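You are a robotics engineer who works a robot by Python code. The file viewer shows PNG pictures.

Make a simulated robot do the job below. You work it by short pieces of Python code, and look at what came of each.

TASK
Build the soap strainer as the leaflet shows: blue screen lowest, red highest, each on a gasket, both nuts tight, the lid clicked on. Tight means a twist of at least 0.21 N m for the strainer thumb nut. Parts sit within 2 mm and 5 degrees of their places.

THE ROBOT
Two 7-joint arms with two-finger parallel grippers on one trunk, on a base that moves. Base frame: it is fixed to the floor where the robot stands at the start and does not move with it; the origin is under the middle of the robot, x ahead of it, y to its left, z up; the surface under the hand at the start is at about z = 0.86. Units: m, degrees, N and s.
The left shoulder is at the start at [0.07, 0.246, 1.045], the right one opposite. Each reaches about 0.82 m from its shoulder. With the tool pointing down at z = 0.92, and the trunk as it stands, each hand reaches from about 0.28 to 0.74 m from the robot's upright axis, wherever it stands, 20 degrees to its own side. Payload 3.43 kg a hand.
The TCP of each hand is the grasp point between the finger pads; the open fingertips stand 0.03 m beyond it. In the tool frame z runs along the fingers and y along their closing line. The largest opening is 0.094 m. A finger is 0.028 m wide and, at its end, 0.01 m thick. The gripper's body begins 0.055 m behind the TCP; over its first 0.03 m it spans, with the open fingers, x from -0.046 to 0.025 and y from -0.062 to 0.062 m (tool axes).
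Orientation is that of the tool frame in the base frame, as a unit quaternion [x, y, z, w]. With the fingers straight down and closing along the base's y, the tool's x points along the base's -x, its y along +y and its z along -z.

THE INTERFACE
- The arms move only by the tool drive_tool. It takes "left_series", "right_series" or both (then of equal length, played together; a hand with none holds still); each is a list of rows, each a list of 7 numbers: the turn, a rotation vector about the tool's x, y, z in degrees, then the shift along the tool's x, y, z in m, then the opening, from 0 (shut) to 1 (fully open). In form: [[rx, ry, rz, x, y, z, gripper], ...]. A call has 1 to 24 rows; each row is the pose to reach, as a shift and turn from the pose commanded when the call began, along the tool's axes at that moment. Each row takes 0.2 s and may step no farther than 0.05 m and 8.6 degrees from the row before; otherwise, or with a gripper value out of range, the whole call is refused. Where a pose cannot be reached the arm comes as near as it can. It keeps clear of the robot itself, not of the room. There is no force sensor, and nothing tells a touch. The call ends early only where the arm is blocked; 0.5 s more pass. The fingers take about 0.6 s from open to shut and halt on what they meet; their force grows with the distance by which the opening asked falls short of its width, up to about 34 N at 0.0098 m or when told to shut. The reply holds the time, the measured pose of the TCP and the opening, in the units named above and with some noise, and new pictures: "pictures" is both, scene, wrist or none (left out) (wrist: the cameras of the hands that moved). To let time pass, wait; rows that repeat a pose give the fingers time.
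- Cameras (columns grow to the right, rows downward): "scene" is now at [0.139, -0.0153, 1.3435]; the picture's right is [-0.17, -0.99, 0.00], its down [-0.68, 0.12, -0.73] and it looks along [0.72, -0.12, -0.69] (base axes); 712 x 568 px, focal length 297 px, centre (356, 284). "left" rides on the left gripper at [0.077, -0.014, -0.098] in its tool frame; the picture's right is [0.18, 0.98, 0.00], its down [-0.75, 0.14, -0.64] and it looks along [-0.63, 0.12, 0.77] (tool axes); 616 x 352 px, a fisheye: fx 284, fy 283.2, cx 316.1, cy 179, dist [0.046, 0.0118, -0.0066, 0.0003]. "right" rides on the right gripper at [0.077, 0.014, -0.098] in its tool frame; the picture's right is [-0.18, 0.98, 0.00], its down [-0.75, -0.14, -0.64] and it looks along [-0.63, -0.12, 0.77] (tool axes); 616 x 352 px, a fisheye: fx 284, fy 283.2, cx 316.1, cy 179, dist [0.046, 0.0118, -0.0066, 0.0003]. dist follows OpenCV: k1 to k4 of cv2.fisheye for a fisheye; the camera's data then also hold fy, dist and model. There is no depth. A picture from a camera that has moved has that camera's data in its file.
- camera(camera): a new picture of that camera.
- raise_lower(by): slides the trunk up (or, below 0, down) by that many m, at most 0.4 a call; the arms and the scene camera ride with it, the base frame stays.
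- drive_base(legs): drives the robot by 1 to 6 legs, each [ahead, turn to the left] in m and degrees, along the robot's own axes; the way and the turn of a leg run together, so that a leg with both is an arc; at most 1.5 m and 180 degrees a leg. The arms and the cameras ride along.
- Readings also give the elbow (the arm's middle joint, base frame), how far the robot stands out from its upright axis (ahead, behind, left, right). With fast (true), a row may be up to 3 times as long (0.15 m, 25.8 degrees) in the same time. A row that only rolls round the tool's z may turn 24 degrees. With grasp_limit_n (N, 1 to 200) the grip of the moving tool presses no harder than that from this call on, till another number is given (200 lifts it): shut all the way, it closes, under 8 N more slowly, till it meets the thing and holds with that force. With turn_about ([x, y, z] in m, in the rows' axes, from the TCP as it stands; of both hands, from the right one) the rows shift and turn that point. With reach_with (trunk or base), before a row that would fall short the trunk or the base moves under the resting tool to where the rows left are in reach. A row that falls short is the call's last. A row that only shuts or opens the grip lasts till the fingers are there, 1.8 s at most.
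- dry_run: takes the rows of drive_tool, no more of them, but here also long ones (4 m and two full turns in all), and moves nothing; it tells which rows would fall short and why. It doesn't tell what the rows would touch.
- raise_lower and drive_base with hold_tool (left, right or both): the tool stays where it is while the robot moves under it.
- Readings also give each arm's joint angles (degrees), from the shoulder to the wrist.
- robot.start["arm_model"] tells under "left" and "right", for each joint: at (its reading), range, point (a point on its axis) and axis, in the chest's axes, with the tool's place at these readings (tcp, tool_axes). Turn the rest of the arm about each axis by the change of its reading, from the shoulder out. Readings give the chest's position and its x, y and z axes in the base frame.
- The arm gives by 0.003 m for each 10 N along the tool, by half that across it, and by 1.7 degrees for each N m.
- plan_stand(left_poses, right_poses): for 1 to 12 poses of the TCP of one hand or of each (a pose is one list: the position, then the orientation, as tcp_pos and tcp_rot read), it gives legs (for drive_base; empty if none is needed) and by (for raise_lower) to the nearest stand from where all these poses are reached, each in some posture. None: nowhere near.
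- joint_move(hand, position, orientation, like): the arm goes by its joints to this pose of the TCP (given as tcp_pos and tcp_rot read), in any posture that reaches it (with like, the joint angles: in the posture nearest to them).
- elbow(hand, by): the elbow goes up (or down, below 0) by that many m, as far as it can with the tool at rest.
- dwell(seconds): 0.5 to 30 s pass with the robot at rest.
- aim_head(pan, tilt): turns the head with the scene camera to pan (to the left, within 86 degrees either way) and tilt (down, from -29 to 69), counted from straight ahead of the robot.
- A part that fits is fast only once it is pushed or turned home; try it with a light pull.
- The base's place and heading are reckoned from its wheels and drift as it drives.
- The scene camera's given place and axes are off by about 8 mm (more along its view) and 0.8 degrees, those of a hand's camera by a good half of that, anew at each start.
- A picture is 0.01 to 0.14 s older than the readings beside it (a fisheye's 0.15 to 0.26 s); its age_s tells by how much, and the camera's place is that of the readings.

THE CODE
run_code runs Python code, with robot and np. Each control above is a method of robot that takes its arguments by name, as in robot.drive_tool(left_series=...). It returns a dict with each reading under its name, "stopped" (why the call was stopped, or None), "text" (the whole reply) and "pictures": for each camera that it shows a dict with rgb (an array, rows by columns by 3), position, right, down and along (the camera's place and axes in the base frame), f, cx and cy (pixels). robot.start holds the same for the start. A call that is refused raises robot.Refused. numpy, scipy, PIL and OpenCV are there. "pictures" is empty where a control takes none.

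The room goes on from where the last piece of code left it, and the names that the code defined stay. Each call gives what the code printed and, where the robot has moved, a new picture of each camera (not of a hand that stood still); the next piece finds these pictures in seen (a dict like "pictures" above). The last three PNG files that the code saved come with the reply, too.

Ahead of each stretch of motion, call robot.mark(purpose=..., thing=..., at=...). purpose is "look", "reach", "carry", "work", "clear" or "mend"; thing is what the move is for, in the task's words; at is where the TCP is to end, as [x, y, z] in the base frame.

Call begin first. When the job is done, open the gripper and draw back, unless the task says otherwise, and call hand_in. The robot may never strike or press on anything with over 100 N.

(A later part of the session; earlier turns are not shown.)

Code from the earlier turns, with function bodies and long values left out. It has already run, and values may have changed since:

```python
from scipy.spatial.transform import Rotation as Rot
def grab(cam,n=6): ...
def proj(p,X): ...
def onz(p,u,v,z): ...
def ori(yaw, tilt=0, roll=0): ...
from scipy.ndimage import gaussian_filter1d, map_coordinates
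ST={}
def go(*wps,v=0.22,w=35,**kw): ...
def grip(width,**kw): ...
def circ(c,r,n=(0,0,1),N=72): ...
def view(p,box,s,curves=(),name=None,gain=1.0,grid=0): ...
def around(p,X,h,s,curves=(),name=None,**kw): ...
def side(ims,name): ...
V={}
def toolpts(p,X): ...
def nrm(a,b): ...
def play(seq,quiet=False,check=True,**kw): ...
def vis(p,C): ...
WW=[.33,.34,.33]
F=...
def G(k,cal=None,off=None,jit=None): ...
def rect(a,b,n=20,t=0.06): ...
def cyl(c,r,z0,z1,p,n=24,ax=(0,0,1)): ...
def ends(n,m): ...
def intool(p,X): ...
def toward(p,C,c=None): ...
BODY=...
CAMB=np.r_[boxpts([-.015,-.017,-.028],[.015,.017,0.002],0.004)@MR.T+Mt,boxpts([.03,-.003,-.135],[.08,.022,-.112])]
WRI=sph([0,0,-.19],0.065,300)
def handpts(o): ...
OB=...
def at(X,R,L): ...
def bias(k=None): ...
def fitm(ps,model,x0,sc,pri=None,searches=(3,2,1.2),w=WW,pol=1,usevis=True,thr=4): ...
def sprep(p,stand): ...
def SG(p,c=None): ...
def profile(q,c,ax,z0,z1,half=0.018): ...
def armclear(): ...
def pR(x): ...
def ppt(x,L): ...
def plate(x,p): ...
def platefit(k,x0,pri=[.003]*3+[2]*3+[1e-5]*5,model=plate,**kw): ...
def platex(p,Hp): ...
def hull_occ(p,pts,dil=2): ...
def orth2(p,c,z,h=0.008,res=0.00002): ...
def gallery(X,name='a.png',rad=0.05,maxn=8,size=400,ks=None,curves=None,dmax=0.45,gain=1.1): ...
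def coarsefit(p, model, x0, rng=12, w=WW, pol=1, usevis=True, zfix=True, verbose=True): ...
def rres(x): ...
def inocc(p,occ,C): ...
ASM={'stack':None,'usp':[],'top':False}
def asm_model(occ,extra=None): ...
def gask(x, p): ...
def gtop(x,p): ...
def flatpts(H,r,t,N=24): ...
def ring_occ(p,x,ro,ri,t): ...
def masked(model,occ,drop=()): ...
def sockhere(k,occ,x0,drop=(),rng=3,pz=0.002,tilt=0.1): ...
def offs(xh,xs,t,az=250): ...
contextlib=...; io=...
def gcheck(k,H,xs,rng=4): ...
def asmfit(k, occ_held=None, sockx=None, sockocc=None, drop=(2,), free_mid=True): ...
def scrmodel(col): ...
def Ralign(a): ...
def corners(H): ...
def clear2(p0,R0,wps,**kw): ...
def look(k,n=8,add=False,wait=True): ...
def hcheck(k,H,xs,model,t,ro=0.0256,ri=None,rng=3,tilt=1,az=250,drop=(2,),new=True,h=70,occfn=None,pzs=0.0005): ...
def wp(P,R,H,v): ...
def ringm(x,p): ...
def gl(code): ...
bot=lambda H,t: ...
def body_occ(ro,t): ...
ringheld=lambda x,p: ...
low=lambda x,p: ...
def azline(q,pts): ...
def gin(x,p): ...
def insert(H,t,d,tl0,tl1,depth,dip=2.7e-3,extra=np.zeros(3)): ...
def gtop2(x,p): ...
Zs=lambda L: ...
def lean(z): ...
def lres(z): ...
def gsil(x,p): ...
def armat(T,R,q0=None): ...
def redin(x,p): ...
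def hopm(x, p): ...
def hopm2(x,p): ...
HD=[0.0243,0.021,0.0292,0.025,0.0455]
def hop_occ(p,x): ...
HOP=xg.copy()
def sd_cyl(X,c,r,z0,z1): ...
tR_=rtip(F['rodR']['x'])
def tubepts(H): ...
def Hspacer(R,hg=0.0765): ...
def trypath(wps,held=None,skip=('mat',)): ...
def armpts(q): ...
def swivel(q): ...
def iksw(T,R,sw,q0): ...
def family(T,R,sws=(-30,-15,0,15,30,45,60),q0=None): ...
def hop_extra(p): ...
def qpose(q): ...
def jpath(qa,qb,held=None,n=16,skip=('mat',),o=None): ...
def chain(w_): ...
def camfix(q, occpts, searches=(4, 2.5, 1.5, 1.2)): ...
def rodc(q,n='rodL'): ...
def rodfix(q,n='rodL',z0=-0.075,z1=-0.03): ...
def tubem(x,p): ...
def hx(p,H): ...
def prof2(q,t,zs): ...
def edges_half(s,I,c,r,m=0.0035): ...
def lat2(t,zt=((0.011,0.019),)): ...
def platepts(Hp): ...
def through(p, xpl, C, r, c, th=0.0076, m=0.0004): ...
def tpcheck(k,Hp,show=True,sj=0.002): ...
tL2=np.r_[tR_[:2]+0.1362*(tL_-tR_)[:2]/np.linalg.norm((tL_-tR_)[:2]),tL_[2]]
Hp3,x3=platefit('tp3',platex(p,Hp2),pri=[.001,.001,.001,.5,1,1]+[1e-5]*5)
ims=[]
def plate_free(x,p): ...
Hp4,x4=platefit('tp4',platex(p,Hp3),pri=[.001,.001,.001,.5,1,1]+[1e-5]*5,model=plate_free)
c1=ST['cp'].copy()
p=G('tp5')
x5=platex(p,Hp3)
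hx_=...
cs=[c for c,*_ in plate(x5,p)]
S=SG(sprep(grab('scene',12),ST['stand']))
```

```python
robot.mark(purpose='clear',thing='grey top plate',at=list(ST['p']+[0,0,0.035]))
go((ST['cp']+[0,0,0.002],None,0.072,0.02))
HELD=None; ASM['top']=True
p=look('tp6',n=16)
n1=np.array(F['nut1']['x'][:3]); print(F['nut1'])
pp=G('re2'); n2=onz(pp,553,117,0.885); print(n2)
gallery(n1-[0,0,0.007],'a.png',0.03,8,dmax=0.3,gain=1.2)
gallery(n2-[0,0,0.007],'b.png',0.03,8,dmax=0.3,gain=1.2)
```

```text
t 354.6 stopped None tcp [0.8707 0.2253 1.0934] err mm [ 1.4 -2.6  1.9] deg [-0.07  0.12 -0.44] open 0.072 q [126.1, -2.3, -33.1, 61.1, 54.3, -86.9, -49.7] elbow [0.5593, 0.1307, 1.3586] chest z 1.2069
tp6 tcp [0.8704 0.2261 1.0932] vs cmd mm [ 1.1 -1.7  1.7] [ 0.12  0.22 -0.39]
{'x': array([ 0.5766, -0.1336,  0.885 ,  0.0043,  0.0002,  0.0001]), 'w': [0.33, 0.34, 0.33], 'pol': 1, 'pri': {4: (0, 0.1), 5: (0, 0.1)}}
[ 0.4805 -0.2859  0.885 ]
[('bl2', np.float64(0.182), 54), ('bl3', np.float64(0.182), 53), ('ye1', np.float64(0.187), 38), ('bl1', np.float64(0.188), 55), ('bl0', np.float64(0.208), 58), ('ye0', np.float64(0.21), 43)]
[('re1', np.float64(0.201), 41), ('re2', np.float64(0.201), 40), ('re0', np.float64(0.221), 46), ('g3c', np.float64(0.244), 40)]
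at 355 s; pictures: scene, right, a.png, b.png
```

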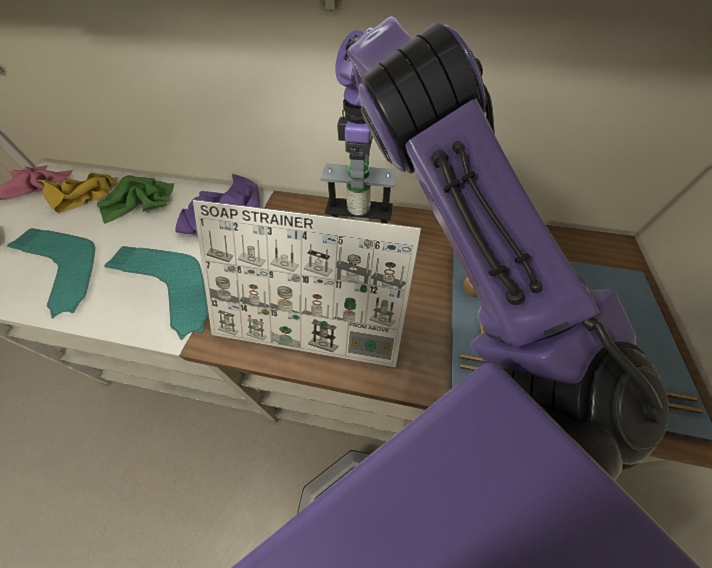

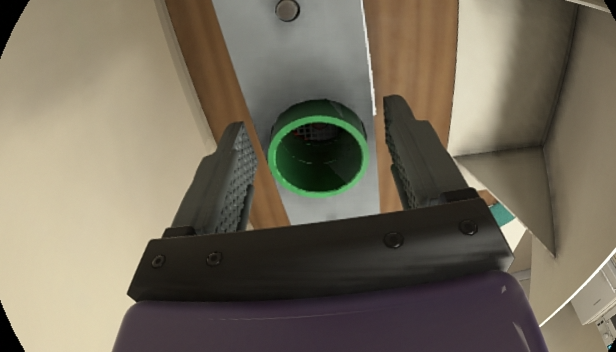

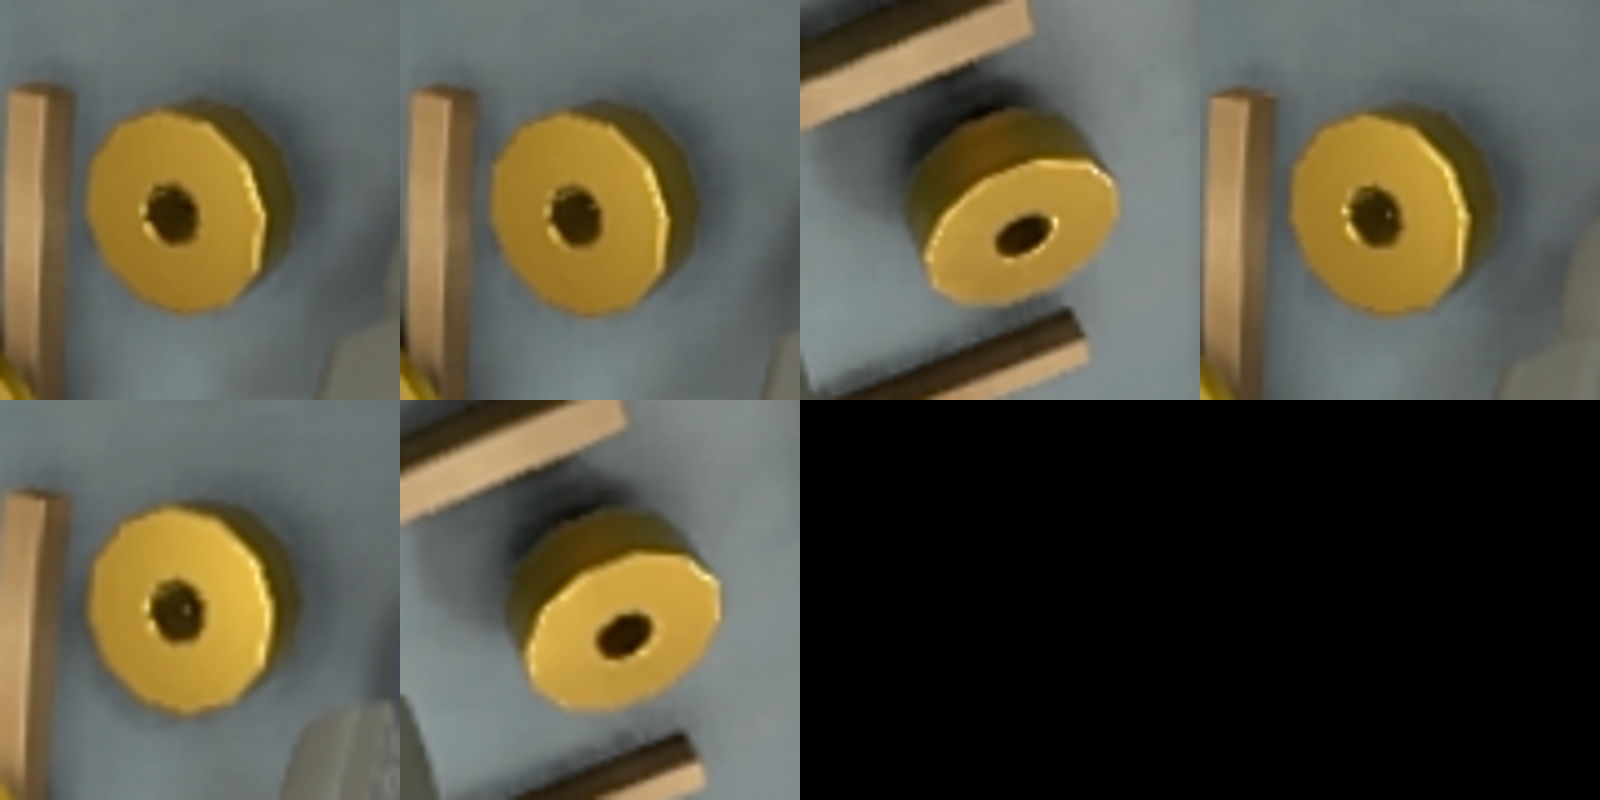

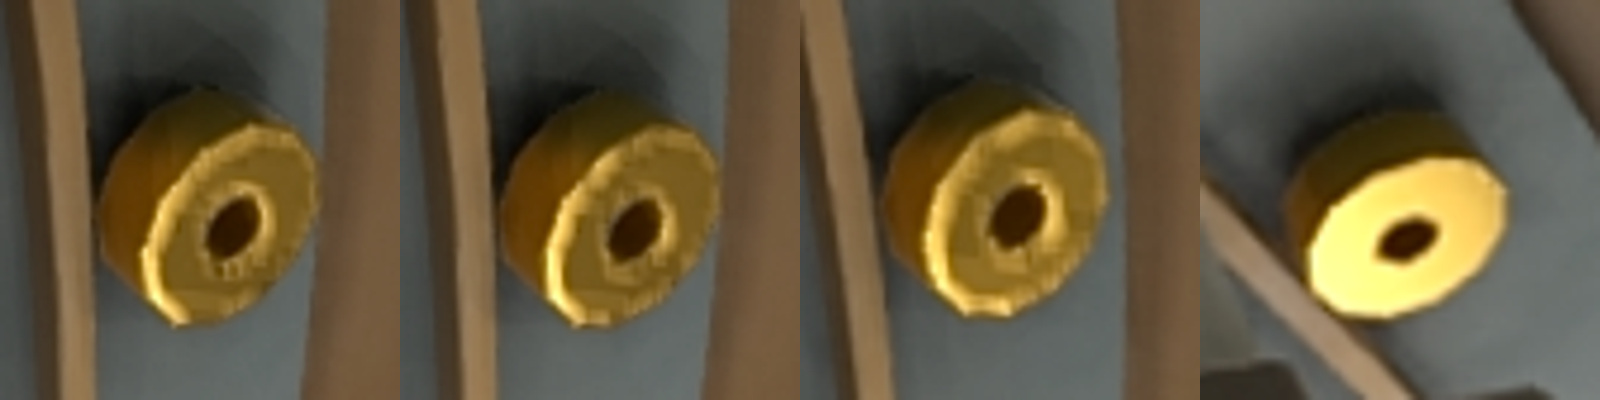

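```python
WN=[0.6,0.4,-1.0]
def ngon(c,R,ang,n=(0,0,1),m=4):
    n=np.array(n,float); u=np.array([1.,0,0]); u-=n*(u@n); u/=np.linalg.norm(u); v=np.cross(n,u)
    a=np.radians(ang+15+30*np.arange(13)); P=c+R*(np.cos(a)[:,None]*u+np.sin(a)[:,None]*v)
    s=(np.arange(m)+0.5)/m
    return np.concatenate([P[i]+(P[i+1]-P[i])*s[:,None] for i in range(12)])
def nutm(x,p):
    # x: top centre, tilts, corner radius, hole radius, height, azimuth of a flat's normal
    n=nrm(x[3],x[4]); c=np.array(x[:3]); T=ngon(c,x[5],x[8],n); k=np.tile([0,1,1,0],12).astype(bool)
    nn=np.repeat(T.reshape(12,4,3).mean(1)-c,4,0); f=np.sum((p['position']-T)*nn,1)>0
    v=p['position']-c; v-=n*(v@n); v/=np.linalg.norm(v); tw=nn@v/x[5]
    return [(T,k&~f,dict(w=WN,pol=-1,thr=5)),(T,k&f&(tw>0.4),dict(w=WW,pol=-1,thr=5)),(T-n*x[7],k&f&(tw>0.3),dict(w=WN,pol=-1,thr=4)),(circ(c,x[6],n,24),np.ones(25,bool),dict(w=WW,pol=1,thr=5))]
SN9=[1e-3]*3+[1,1]+[1e-3]*3+[3]
def nutfit(ks,x0,pri,angs=(0,10,20)):
    best=None
    for a in angs:
        x=np.array(x0,float); x[8]+=a
        b=io.StringIO()
        with contextlib.redirect_stdout(b): x=fitm([G(k) for k in ks],nutm,x,SN9,pri=pri,searches=(2.5,1.5,1.2))
        t=b.getvalue(); med=float(t.split('med')[1].split()[0]); inl=float(t.split('inl')[1].split()[0]); print(x.round(4),med,inl)
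        if best is None or inl-med>best[0]: best=(inl-med,x)
    return best[1]
xn1=nutfit(['bl2','ye1','bl0','ye0'],np.r_[n1,0,0,0.0152,0.0043,0.014,0],[.003]*3+[.05,.05,.002,.002,.002,30])
xn2=nutfit(['re0','re1','g3c'],np.r_[n2+[0.001,0,0],0,0,xn1[5:8],0],[.003]*3+[.05,.05,1e-5,1e-5,1e-5,30])
side([around(G(k),x[:3],32,7,[C[m] for C,m,o in nutm(x,G(k)) if m.sum()>1],gain=1.1) for k,x in(('bl2',xn1),('ye1',xn1),('re0',xn2),('g3c',xn2))],'a.png')
side([orth2(G('bl0'),xn1,0.878,0.07,0.0002),orth2(G('re0'),xn2,0.878,0.07,0.0002)],'b.png')
```

```text
[ 0.5765 -0.1337  0.8851  0.0002  0.0053  0.0149  0.0043  0.0126 -4.744 ] 0.19 0.94
[ 0.5765 -0.1337  0.8851 -0.0007  0.0049  0.0152  0.0043  0.014  21.3915] 0.17 0.95
[ 0.5765 -0.1337  0.8851 -0.      0.0051  0.0149  0.0043  0.014  24.7703] 0.19 0.95
[ 0.482  -0.2878  0.8862  0.0007  0.0012  0.0152  0.0043  0.014   3.4041] 0.39 0.59
[ 0.482  -0.2879  0.8862  0.001   0.0003  0.0152  0.0043  0.014  10.942 ] 0.34 0.62
[ 0.4819 -0.288   0.8864  0.0009 -0.0008  0.0152  0.0043  0.014  20.7463] 0.34 0.66
at 355 s; pictures: a.png, b.png
```

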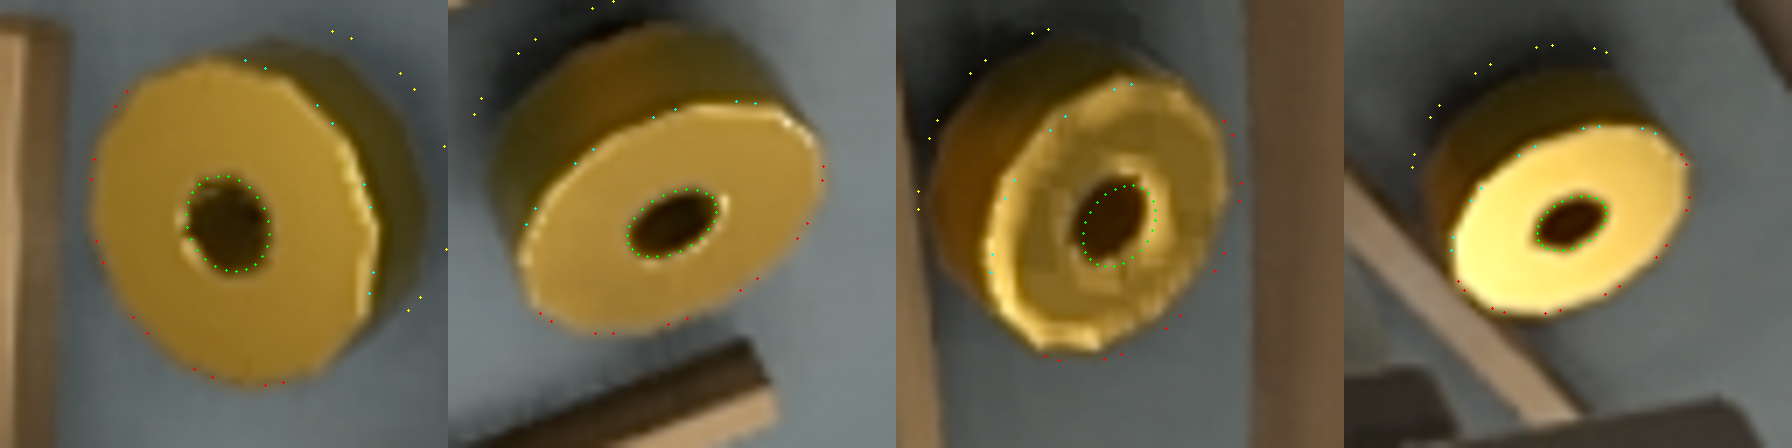

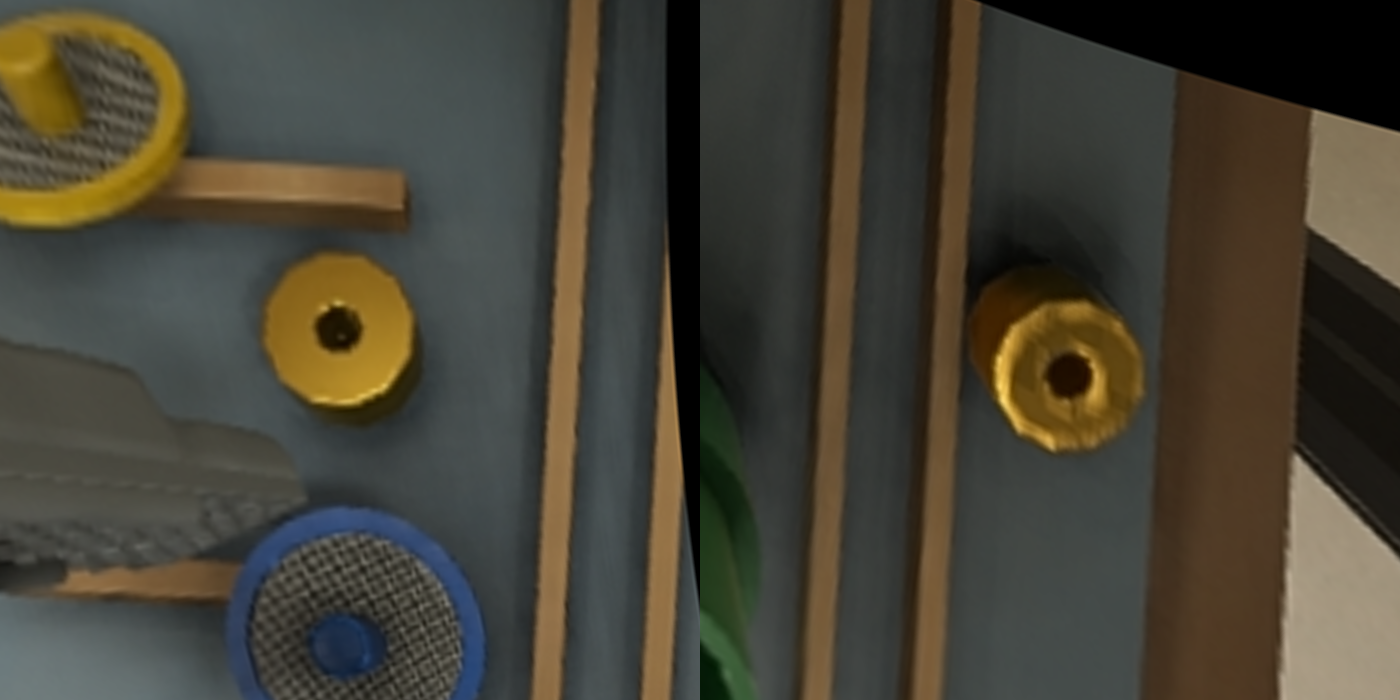

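```python
def lowviews(X,maxn=6):
    L=[]
    for k in V:
        p=G(k); uv=proj(p,np.array(X)); d=np.array(X)-p['position']
        if 10<uv[0]<606 and 8<uv[1]<340 and d@p['along']>0 and vis(p,np.array(X)[None])[0] and np.linalg.norm(d)<0.5:
            L.append((round(np.degrees(np.arcsin(-d[2]/np.linalg.norm(d)))),k))
    L.sort(); return [k for _,k in L[:maxn]]
gallery(xn1[:3]-[0,0,0.007],'a.png',0.03,4,ks=lowviews(xn1[:3],4),dmax=0.6,gain=1.3)
gallery(xn2[:3]-[0,0,0.007],'b.png',0.03,4,ks=lowviews(xn2[:3],4),dmax=0.6,gain=1.3)
print(list(V.keys()))
```

```text
[('ye1', np.float64(0.187), 38), ('g1a', np.float64(0.336), 28), ('r2b', np.float64(0.387), 21), ('r2a', np.float64(0.404), 25)]
[('re1', np.float64(0.198), 41), ('re2', np.float64(0.198), 41), ('re0', np.float64(0.218), 46), ('g3c', np.float64(0.241), 40)]
['start', 'cup_pre', 'cup_at', 'cup_grip', 'cup_up', 'cup_up2', 'A0', 'cup_up3', 'cup_up4', 'base1', 'base2', 'base3', 'base4', 'base5', 'base6', 'sp0_pre', 'sp0_at', 'sp0_grip', 'sp0_grip2', 'sp0_h1', 'sp0_h2', 'sp0_h3', 'sp0_h4', 'sp0_rel', 'sp1_pre', 'sp1_at', 'sp1_grip', 'sp1_h1', 'sp1_h2', 'sp1_h3', 'sp1_h4', 'sp1_h5', 'sp1_rel', 'tr1', 'dp0', 'dp1', 'dp2', 'dp3', 'dp4', 'dp5', 'dp6', 'dp7', 'dp8', 'dp9', 'dp10', 'dp11', 'dp12', 'dp13', 'dp14', 'dp_rel', 'fun0', 'fun1', 'fun2', 'fun3', 'fun4', 'fun5', 'g1a', 'g1b', 'g1c', 'g1d', 'g1e', 'g1f', 'g1g', 'g1h', 'g1i', 'g1j', 'bl0', 'bl1', 'bl2', 'bl3', 'bl4', 'bl5', 'bl6', 'bl7', 'r2a', 'r2b', 'r2c', 'r2d', 'r2e', 'r2f', 'g2a', 'g2b', 'g2c', 'g2d', 'g2e', 'g2f', 'ye0', 'ye1', 'ye2', 'ye3', 'ye4', 'r1a', 'r1b', 'r1c', 'r1d', 'r1e', 'g3a', 'g3b', 'g3c', 'g3d', 'lost0', 'g4a', 'g4b', 'g4c', 'g4d', 'g4e', 'g4f', 'g4g', 're0', 're1', 're2', 're3', 're4', 're5', 'ho0', 'ho1', 'ho2', 'ho3', 'ho4', 's2a', 's2b',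 's2c', 's2d', 's2e', 's3a', 's3b', 's3c', 's3d', 's3e', 's3f', 's3g', 'tp0', 'tp1', 'tp2', 'tp3', 'tp4', 'tp5', 'tp6']
at 355 s; pictures: a.png, b.png
```

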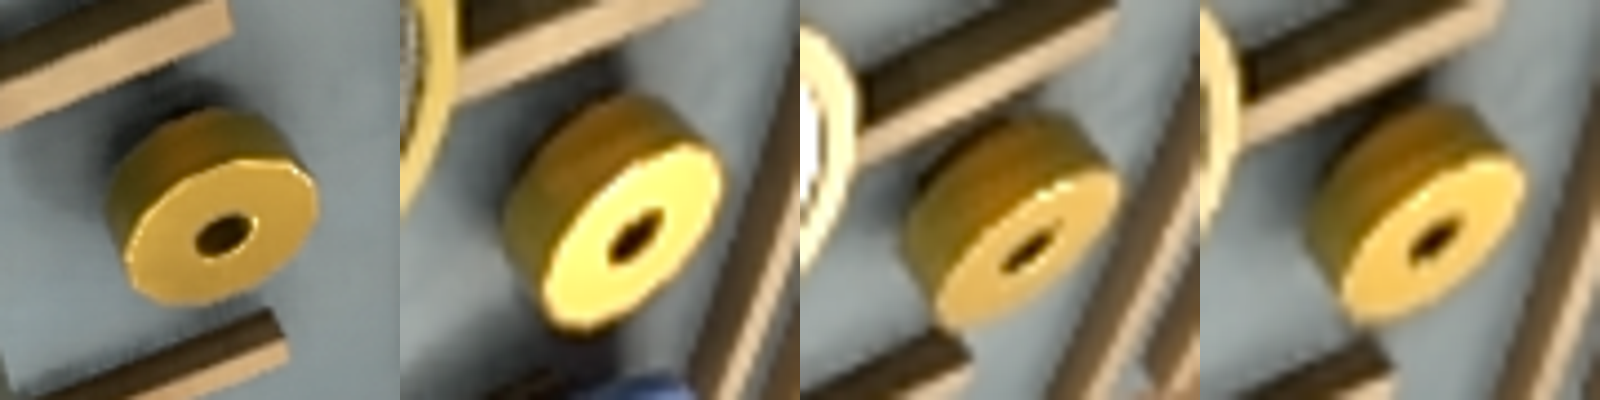

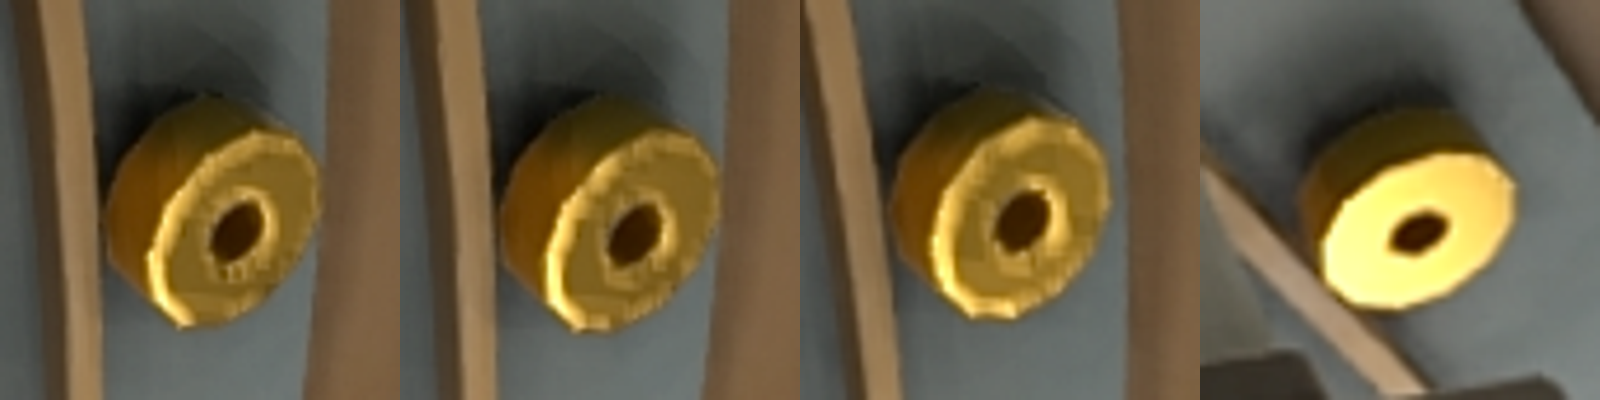

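```python
ND=[0.015,0.0043,0.010]
OB['top']=lambda X:(lambda d:np.where((d>0).any(1),np.linalg.norm(np.clip(d,0,None),axis=1),d.max(1)))(np.abs(X-[0.871,0.229,1.0645])-[0.03,0.085,0.004])
print(CAMB.min(0),CAMB.max(0),BODY.min(0),BODY.max(0),WRI.min(0),WRI.max(0))
for t in (tR_,tL2):
  for yw in range(210,-150,-30):
    R_=ori(yw,0); T=np.r_[t[:2],1.1025]; o={}
    for pn,X in handpts(0.038).items():
        X=X@R_.T+T
        for n,f in OB.items():
            if n in('top','rodR','rodL','uspL','uspR','stack'): continue
            d=f(X).min()
            if d<0.035: o[(n,pn)]=round(d*1000)
    print(yw,o)
  print()
c0=ST['cp'].copy(); Rc=ST['cR']
for nm,xn,yws in(('n1',xn1,(82,52,112)),('n2',xn2,(0,15,-15))):
  for yw in yws:
    for lean in (0,3):
      az=np.arctan2(xn[1]+0.03,xn[0]-0.37); Rl=Rot.from_rotvec(np.radians(lean)*np.array([-np.sin(az),np.cos(az),0])).as_matrix()@ori(yw,0)
      Tn=at(xn[:3],Rl,[0,0,0.0202])
      print(nm,yw,lean,chain([(c0+[0,0,0.035],Rc),((0.81,0.08,1.125),Rc),((0.70,-0.1,1.05),ori((90+yw)/2,0)),(Tn+[0,0,0.06],Rl),(Tn+[0,0,0.03],Rl),(Tn,Rl)]))
```

```text
[ 0.03  -0.003 -0.135] [ 0.1102  0.0349 -0.0855] [-0.046 -0.056 -0.15 ] [ 0.04   0.056 -0.055] [-0.0647 -0.065  -0.2548] [ 0.0647  0.0646 -0.1252]
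210 {('neck', 'fingers'): 12, ('wallB', 'cam'): 7}
180 {('neck', 'fingers'): 15, ('wallB', 'cam'): 5}
150 {('neck', 'fingers'): 12, ('wallB', 'cam'): 22}
120 {('neck', 'fingers'): 21}
90 {('neck', 'fingers'): 33}
60 {('neck', 'fingers'): 22}
30 {('neck', 'fingers'): 12}
0 {('neck', 'fingers'): 15}
-30 {('neck', 'fingers'): 12}
-60 {('neck', 'fingers'): 21}
-90 {('neck', 'fingers'): 33}
-120 {('neck', 'fingers'): 22, ('wallB', 'cam'): 32}

210 {('neck', 'fingers'): 11, ('wallB', 'cam'): 5}
180 {('neck', 'fingers'): 14, ('wallB', 'cam'): 3}
150 {('neck', 'fingers'): 11, ('wallB', 'cam'): 20}
120 {('neck', 'fingers'): 20}
90 {('neck', 'fingers'): 32}
60 {('neck', 'fingers'): 21}
30 {('neck', 'fingers'): 11}
0 {('neck', 'fingers'): 14}
-30 {('neck', 'fingers'): 11}
-60 {('neck', 'fingers'): 20}
-90 {('neck', 'fingers'): 32}
-120 {('neck', 'fingers'): 21, ('wallB', 'cam'): 31}

n1 82 0 right hand would fall short: row 4, 5, 6 (row 4: joint 4 at its end (1 is at the shoulder); short by 0.034 m and 1.0 deg
n1 82 3 right hand would fall short: row 4 (row 4: joint 4 at its end (1 is at the shoulder); short by 0.018 m and 1.0 degrees; 
n1 52 0 right hand would fall short: row 4, 5, 6 (row 4: joint 4 at its end (1 is at the shoulder); short by 0.034 m and 4.0 deg
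n1 52 3 right hand would fall short: row 4 (row 4: joint 4 at its end (1 is at the shoulder); short by 0.017 m and 2.0 degrees; 
n1 112 0 right hand would fall short: row 4, 5, 6 (row 4: joint 4 at its end (1 is at the shoulder); short by 0.034 m and 2.0 deg
n1 112 3 right hand would fall short: row 4 (row 4: joint 4 at its end (1 is at the shoulder); short by 0.017 m and 1.0 degrees; 
n2 0 0 every row is in reach
n2 0 3 every row is in reach
n2 15 0 every row is in reach
n2 15 3 every row is in reach
n2 -15 0 every row is in reach
n2 -15 3 every row is in reach
at 355 s; pictures: scene
```

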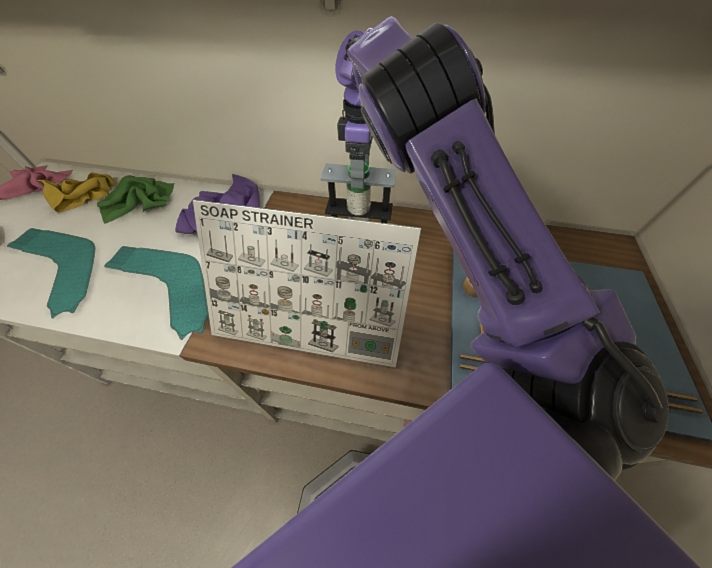

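```python
az=np.arctan2(xn1[1]+0.03,xn1[0]-0.37); ro_=np.array([np.cos(az),np.sin(az),0])
def leanR(yw,lean): return Rot.from_rotvec(-np.radians(lean)*np.array([np.sin(az),-np.cos(az),0])).as_matrix()@ori(yw,0)
print(leanR(82,3)[:,2],ro_)
for yw in (82,):
    for lean in (0,0.7,1.2,1.8):
      Rl=leanR(yw,lean); Tn=at(xn1[:3],Rl,[0,0,0.0202])+[0.001,0.0015,0]
      print(yw,lean,chain([(c0+[0,0,0.035],Rc),((0.81,0.08,1.125),Rc),((0.70,-0.1,1.03),Rl),(Tn+ro_*0.04+[0,0,0.06],Rl),(Tn+ro_*0.018+[0,0,0.03],Rl),(Tn+ro_*0.007+[0,0,0.012],Rl),(Tn,Rl)]))
      print('    ',chain([(c0+[0,0,0.035],Rc),((0.81,0.08,1.125),Rc),((0.70,-0.1,1.03),Rl),(Tn+ro_*0.04+[0,0,0.06],Rl),(Tn+[0,0,0.022],leanR(yw,lean+3.5)),(Tn+[0,0,0.011],leanR(yw,lean+1.8)),(Tn,Rl)]))
```

```text
[-0.0468  0.0235 -0.9986] [ 0.8937 -0.4487  0.    ]
82 0 every row is in reach
     every row is in reach
82 0.7 every row is in reach
     every row is in reach
82 1.2 every row is in reach
     every row is in reach
82 1.8 every row is in reach
     every row is in reach
at 355 s; pictures: scene
```

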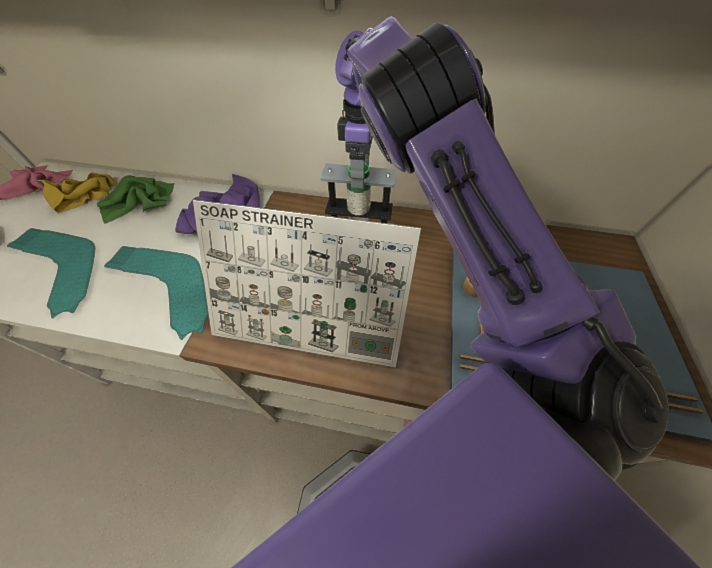

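```python
Rn=leanR(82,1.0); Rh=leanR(82,4.5)
Tn=at(xn1[:3],Rn,[0,0,0.0205])-np.array([-0.001,-0.001,0.0005]); Th=at(xn1[:3]+[0,0,0.022],Rh,[0,0,0.0205])-np.array([-0.001,-0.001,0.0005])
wps=[(c0+[0,0,0.04],None,None,0.10),((0.81,0.08,1.128),None,0.06),((0.70,-0.11,1.03),leanR(82,3),0.042),(Th+ro_*0.02+[0,0,0.035],Rh,0.040),(Th,Rh,0.040,0.12)]
seq=trypath(wps)
robot.mark(purpose='reach',thing='thumb nut',at=list(Tn))
play(seq); armclear()
p=look('nu0',add=True)
xn=nutfit(['nu0'],np.r_[xn1[:5],ND,xn1[8]-8],[.003,.003,.0007,.1,.1,1e-5,1e-5,1e-5,30],angs=(0,8,16))
print('in tool',intool(p,xn[:3]))
side([around(p,xn[:3],50,8,[C[m] for C,m,o in nutm(xn,p) if m.sum()>1],gain=1.2)],'a.png')
```

```text
rows 18 clearances mm [(4, 'top', 'fingers', 0), (8, 'stack', 'fingers', 0), (9, 'neck', 'fingers', 2), (14, 'nut1', 'fingers', 17), (26, 'rodR', 'fingers', 5), (30, 'lamp', 'wrist', 3)]
every row is in reach
t 359.1 stopped None tcp [ 0.579  -0.1355  0.9287] err mm [ 0.  -2.1  1.6] deg [ 0.3   0.12 -0.05] open 0.04 q [160.5, 23.6, -64.1, 142.4, 37.7, -17.7, -133.9] elbow [0.5361, -0.0723, 1.4434] chest z 1.2066
forearm axis to leaflet mm 232 to lamp 245 q6 -17.7
nu0 tcp [ 0.5787 -0.1349  0.9286] vs cmd mm [-0.3 -1.4  1.5] [ 0.19  0.03 -0.06]
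[ 0.5766 -0.1326  0.8851 -0.0023  0.0103  0.015   0.0043  0.01   28.0699] 0.27 0.78
[ 0.5766 -0.1327  0.8853 -0.0026  0.0088  0.015   0.0043  0.01   28.5586] 0.25 0.78
[ 0.5767 -0.1327  0.8853 -0.0017  0.0102  0.015   0.0043  0.01   21.5242] 0.24 0.8
in tool [-0.0005 -0.001   0.0434]
at 360 s; pictures: scene, right, a.png
```

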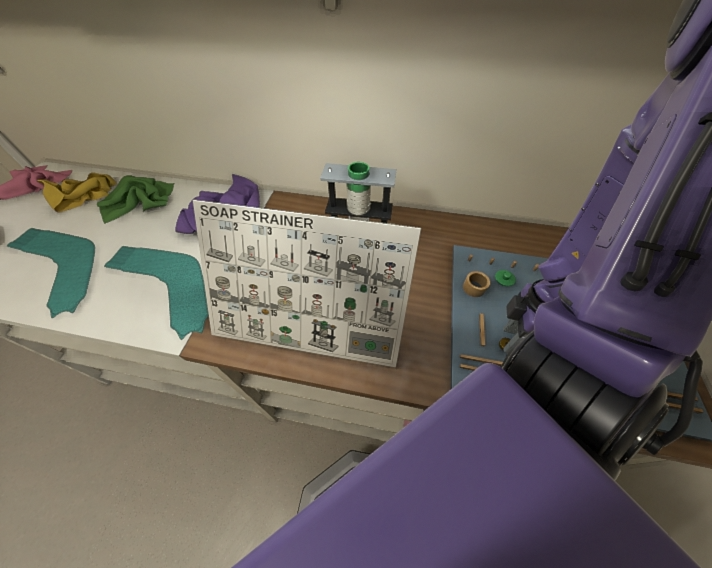

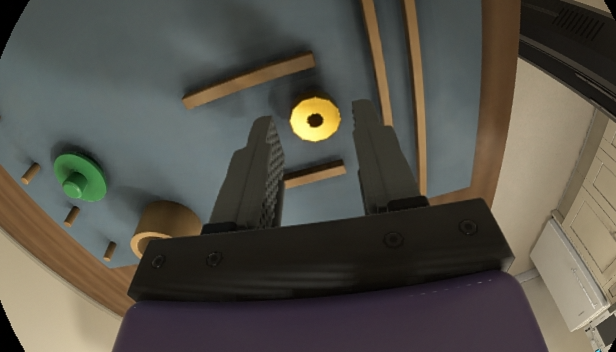

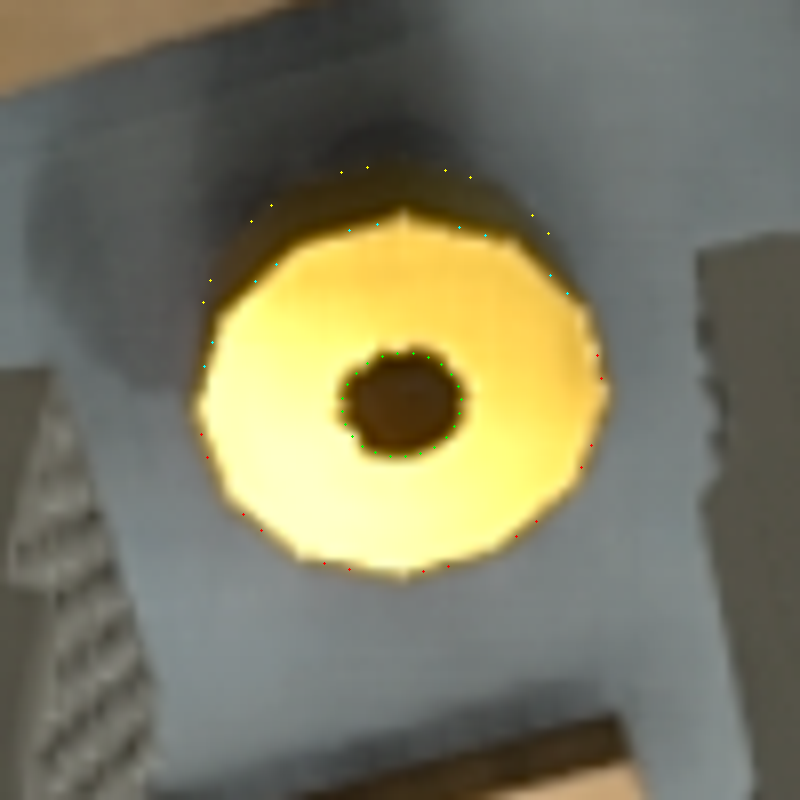

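```python
def nutphase(p,c,n=(0,0,1),w=(0.5,0.5,-0.3),mask=None):
    n=np.array(n,float); u=np.array([1.,0,0]); u-=n*(u@n); u/=np.linalg.norm(u); v=np.cross(n,u)
    th=np.radians(np.arange(0,360,2.)); rs=np.arange(0.012,0.0175,0.00005); D=np.cos(th)[:,None]*u+np.sin(th)[:,None]*v
    X=np.array(c)+D[:,None]*rs[None,:,None]; uv=proj(p,X.reshape(-1,3)).reshape(len(th),len(rs),2)
    I=sum(w[ch]*map_coordinates(p['spl'][ch],[uv[...,1],uv[...,0]],order=3,mode='nearest',prefilter=False) for ch in range(3))
    g=-np.gradient(I,axis=1); r=rs[g.argmax(1)]; ok=vis(p,np.array(c)+D*0.016)&(g.max(1)>0.3*np.median(g.max(1)))
    A=np.c_[np.ones(len(th)),np.cos(th),np.sin(th),np.cos(2*th),np.sin(2*th),np.cos(12*th),np.sin(12*th)]
    for it in range(3):
        co=np.linalg.lstsq(A[ok],r[ok],rcond=None)[0]; ok&=np.abs(A@co-r)<0.0005
    ph=(np.degrees(np.arctan2(co[6],co[5]))/12+15)%30
    print('mean r',round(co[0]*1e3,2),'shift',(co[1:3]*1e3).round(2),'amp',round(np.hypot(*co[5:])*1e3,2),'flat azimuth',round(ph,1),'n',ok.sum()); return ph
ph=nutphase(p,xn[:3]); nutphase(G('bl2'),xn1[:3]); nutphase(G('g3c'),xn2[:3]); nutphase(G('re0'),xn2[:3])
yw=ph+30*round((82-ph)/30); print(yw)
Rn=leanR(yw,1.0)
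Tn=at(xn[:3],Rn,[0,0,0.0205])-bias('nu0')
seq=trypath([(Tn,Rn,0.037,0.05)])
```

```text
mean r 14.29 shift [-0.13 -0.2 ] amp 0.2 flat azimuth 25.1 n 180
mean r 14.48 shift [0.09 0.19] amp 0.19 flat azimuth 24.6 n 180
mean r 14.45 shift [ 0.03 -0.41] amp 0.16 flat azimuth 1.9 n 180
mean r 14.0 shift [ 1.09 -1.54] amp 0.09 flat azimuth 1.4 n 169
85.09803894112851
rows 4 clearances mm [(3, 'nut1', 'fingers', 3)]
every row is in reach
at 360 s; pictures: scene
```

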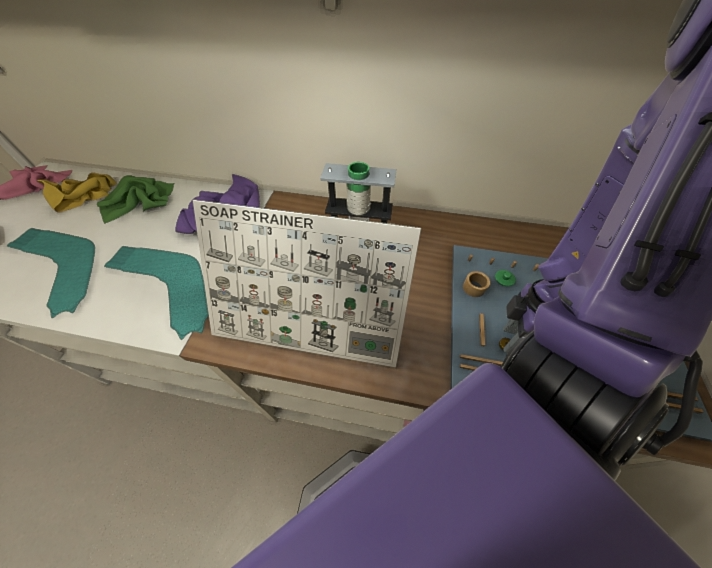

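```python
play(seq)
p=look('nu1')
def nutin(k,H,pz=0.001,tilt=0.3,pxy=0.002):
    p=G(k); n=p['tR']@H['n']; a=p['tR']@np.array([0,1.,0]); x=np.r_[toolpts(p,H['c']),np.degrees(np.arctan(n[:2]/n[2])),ND,np.degrees(np.arctan2(a[1],a[0]))+H.get('a',0)]
    x=coarsefit(p,nutm,x,3,verbose=False)
    x=fitm([p],nutm,x,SN9,pri=[pxy,pxy,pz,tilt,tilt,1e-5,1e-5,1e-5,3],searches=(2,1.5,1.2))
    H2=dict(c=intool(p,x[:3]),n=nrm(x[3],x[4])@p['tR']); print('nut in tool',H2); return H2,x
Hn1,x=nutin('nu1',dict(c=np.array([0,0,0.0205]),n=np.array([0,0,1.])@p['tR']))
side([around(p,x[:3],50,8,[C[m] for C,m,o in nutm(x,p) if m.sum()>1],gain=1.2)],'a.png')
```

```text
t 360.7 stopped None tcp [ 0.5776 -0.1308  0.9059] err mm [0.3 0.7 1.6] deg [ 0.07 -0.1  -0.37] open 0.037 q [163.8, 30.5, -63.7, 143.4, 33.7, -4.8, -140.7] elbow [0.5429, -0.1057, 1.4314] chest z 1.2066
nu1 tcp [ 0.5769 -0.1309  0.9048] vs cmd mm [-0.4  0.6  0.5] [ 0.25 -0.07 -0.54]
fit [  0.5762  -0.1317   0.8836  -0.0059   0.0563   0.015    0.0043   0.01   175.1165] sd [0.0001 0.0003 0.0005 0.2942 0.2849 0.     0.     0.     2.4801] n 50 med 0.29 inl 0.68
nut in tool {'c': array([0.0011, 0.0003, 0.0212]), 'n': array([-0.0106,  0.0152, -0.9998])}
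at 361 s; pictures: scene, right, a.png
```

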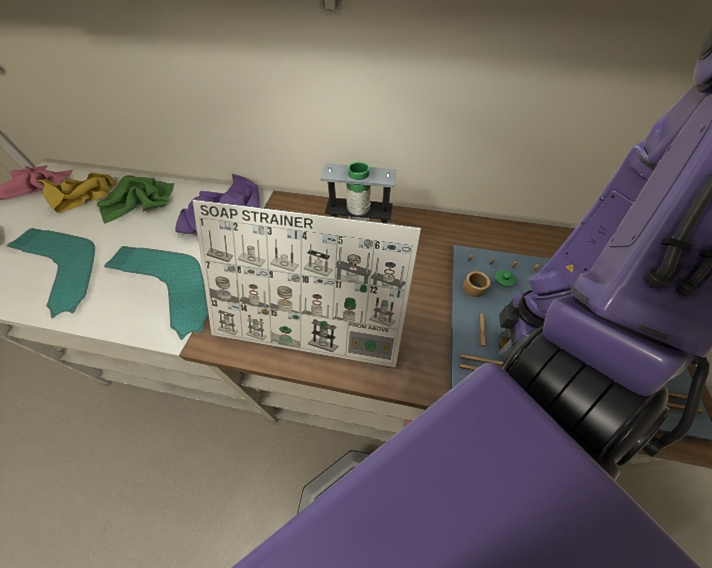

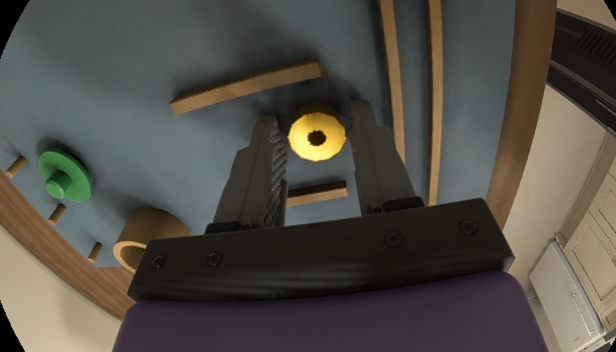

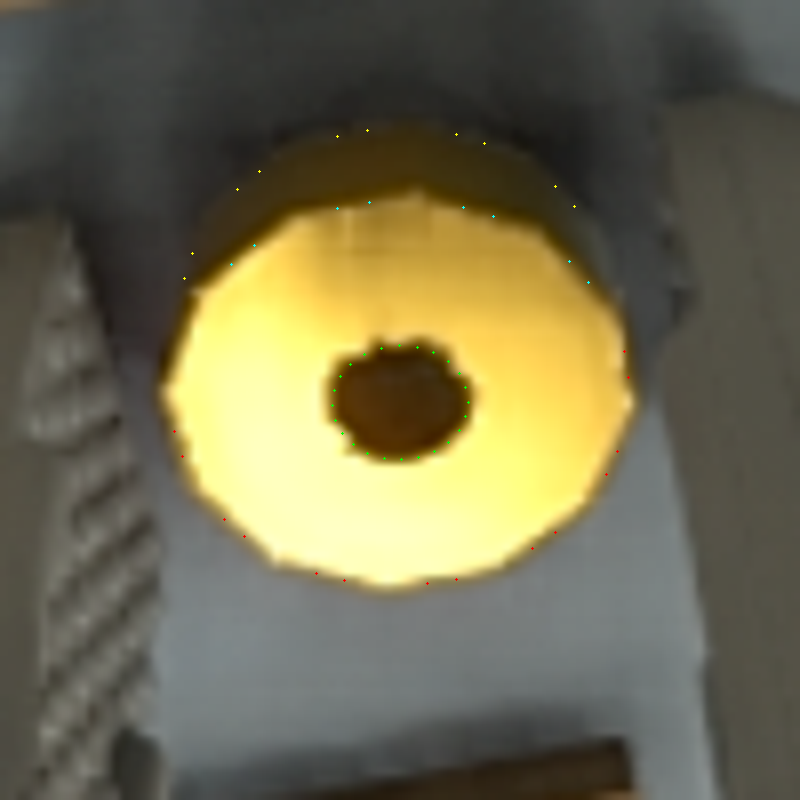

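```python
ND[0]=0.0148
go((ST['cp']+ST['cR'][:,0]*0.0013,None,0.033,0.02))
grip(0.0,grasp_limit_n=20)
p=look('nu2')
Hn1,x=nutin('nu2',dict(c=np.array([0,0,0.020]),n=np.array([0,0,1.])@p['tR']),pz=0.0007)
F['nut1']['t1']='nu2'; OB.pop('nut1',None)
side([around(p,x[:3],50,8,[C[m] for C,m,o in nutm(x,p) if m.sum()>1],gain=1.2)],'a.png')
```

```text
t 362.0 stopped None tcp [ 0.5765 -0.1323  0.9049] err mm [-0.6  0.5  0.6] deg [ 0.14 -0.19 -0.53] open 0.0332 q [164.0, 30.6, -64.0, 143.4, 33.5, -4.6, -140.9] elbow [0.5431, -0.1029, 1.4306] chest z 1.2066
t 362.7 stopped None tcp [ 0.5757 -0.1318  0.9053] err mm [-1.4  1.   1. ] deg [ 0.15 -0.03 -0.53] open 0.0287 q [164.1, 30.7, -64.2, 143.5, 33.4, -4.5, -141.0] elbow [0.5424, -0.1074, 1.4272] chest z 1.2066
nu2 tcp [ 0.576  -0.132   0.9052] vs cmd mm [-1.1  0.8  1. ] [ 0.22 -0.03 -0.44]
fit [  0.5759  -0.1317   0.8854   0.0177   0.0377   0.0148   0.0043   0.01   174.6464] sd [0.0001 0.0003 0.0005 0.2938 0.2837 0.     0.     0.     2.5931] n 49 med 0.29 inl 0.67
nut in tool {'c': array([-0.0001, -0.0002,  0.0198]), 'n': array([-0.0106,  0.0158, -0.9998])}
at 363 s; pictures: scene, right, a.png
```

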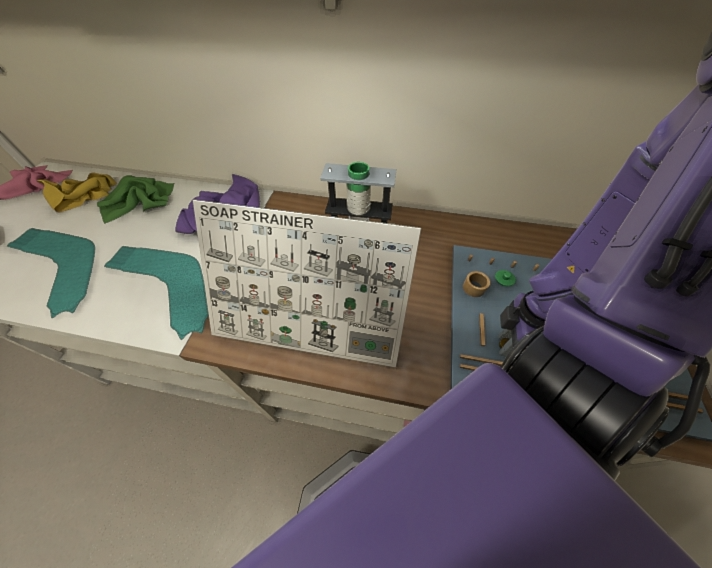

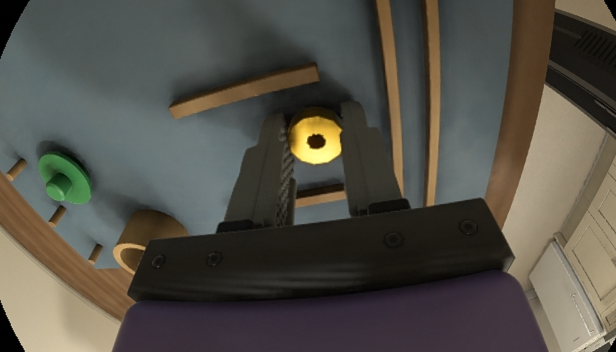

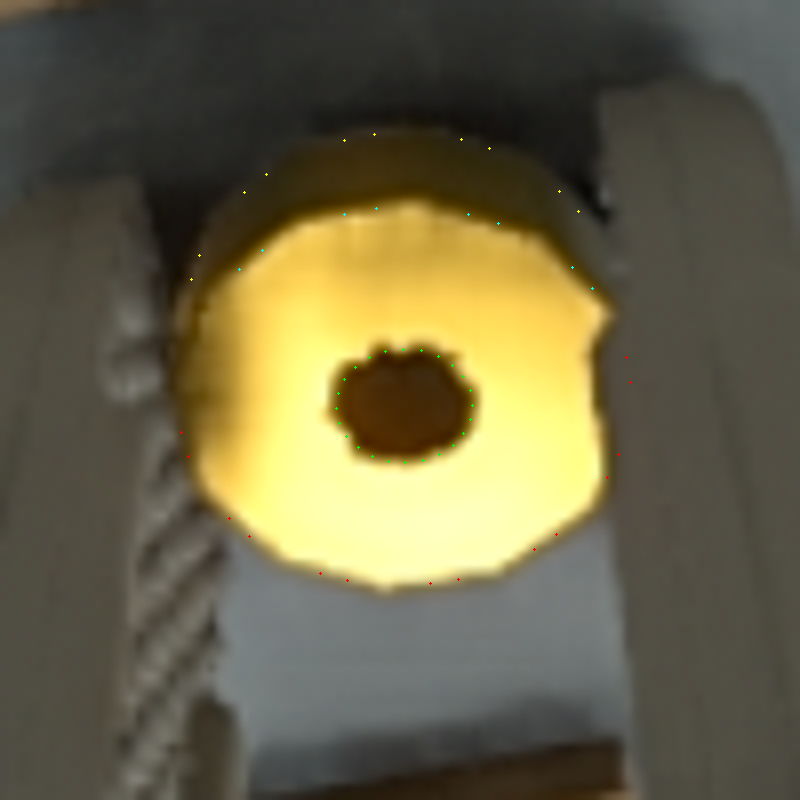

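```python
Hn1['n']=np.array([-0.0106,0.003,-1.0]); Hn1['n']/=np.linalg.norm(Hn1['n'])
p=G('tp6')
hx_=fitm([p],lambda x,p:hopm(x,p)[:3],np.r_[0.8703,0.2296,1.0854,0,0,HD],[1e-3]*3+[1,1]+[1e-3]*5,pri=[.002,.002,.002,.1,.1]+[1e-5]*5)
def topm(x,p,occ=None):
    L=np.c_[rect(x[6],x[7],40),np.zeros(160)]; C=ppt(x,L)
    o=hull_occ(p,np.r_[circ(np.r_[x[:2],x[2]+0.0155],0.0245),circ(x[:3],0.0245)],3)
    if occ is not None: o=o|occ
    B=ppt(x,circ([0,0,0],x[9],N=48))
    return [(C,ends(40,4)&~inocc(p,o,C),dict(w=[-1,0,1],pol=-1,thr=4)),(B,(toward(p,B)>0.3)&(~inocc(p,occ,B) if occ is not None else True),dict(w=WW,pol=1,thr=5))]
xP=fitm([p],topm,np.r_[x5[:3],x5[3],0,0,x5[6:]],[1e-3]*3+[1]*3+[1e-3]*5,pri=[.002,.002,.0005,1,.05,.05]+[1e-5]*5)
def tipm(x,p):
    return [(circ(x[:3],x[3],N=32),np.ones(33,bool),dict(w=[1,0,-1],pol=-1,thr=2))]
xT=fitm([p],tipm,np.r_[ppt(xP,[0,-0.068,0.0086]),0.0028],[1e-3]*4,pri=[.002,.002,1e-5,.001])
print('rod R in plate frame mm',((xT[:3]-xP[:3])@pR(xP)*1000).round(2),'hopper',((hx_[:3]-xP[:3])@pR(xP)*1000).round(2))
cs=[C[m] for C,m,o in topm(xP,p)]+[circ(xT[:3],xT[3]),ppt(xP,circ([0,-0.068,0],0.0048,N=16))]
side([view(p,(190,0,440,230),4,cs+[circ(hx_[:3],0.0243),circ(hx_[:3],0.021)],gain=1.2),view(p,(266,0,306,30),20,cs,gain=1.3)],'a.png')
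```

```text
fit [ 0.8702  0.2294  1.0855  0.0014 -0.0148  0.0243  0.021   0.0292  0.025   0.0455] sd [0.0001 0.0001 0.0002 0.096  0.0967 0.     0.     0.     0.     0.    ] n 112 med 0.18 inl 0.79
fit [ 0.8702  0.2292  1.0705 -0.8382 -0.0019  0.0005  0.0298  0.0849  0.0679  0.0251  0.0047] sd [0.0001 0.0001 0.0002 0.095  0.0499 0.0498 0.     0.     0.     0.     0.    ] n 62 med 0.1 inl 0.95
fit [0.8691 0.1604 1.0791 0.0035] sd [0.0002 0.0001 0.     0.0001] n 18 med 0.11 inl 0.94
rod R in plate frame mm [ -0.1  -68.75   8.6 ] hopper [ 0.05  0.23 15.  ]
at 363 s; pictures: a.png
```

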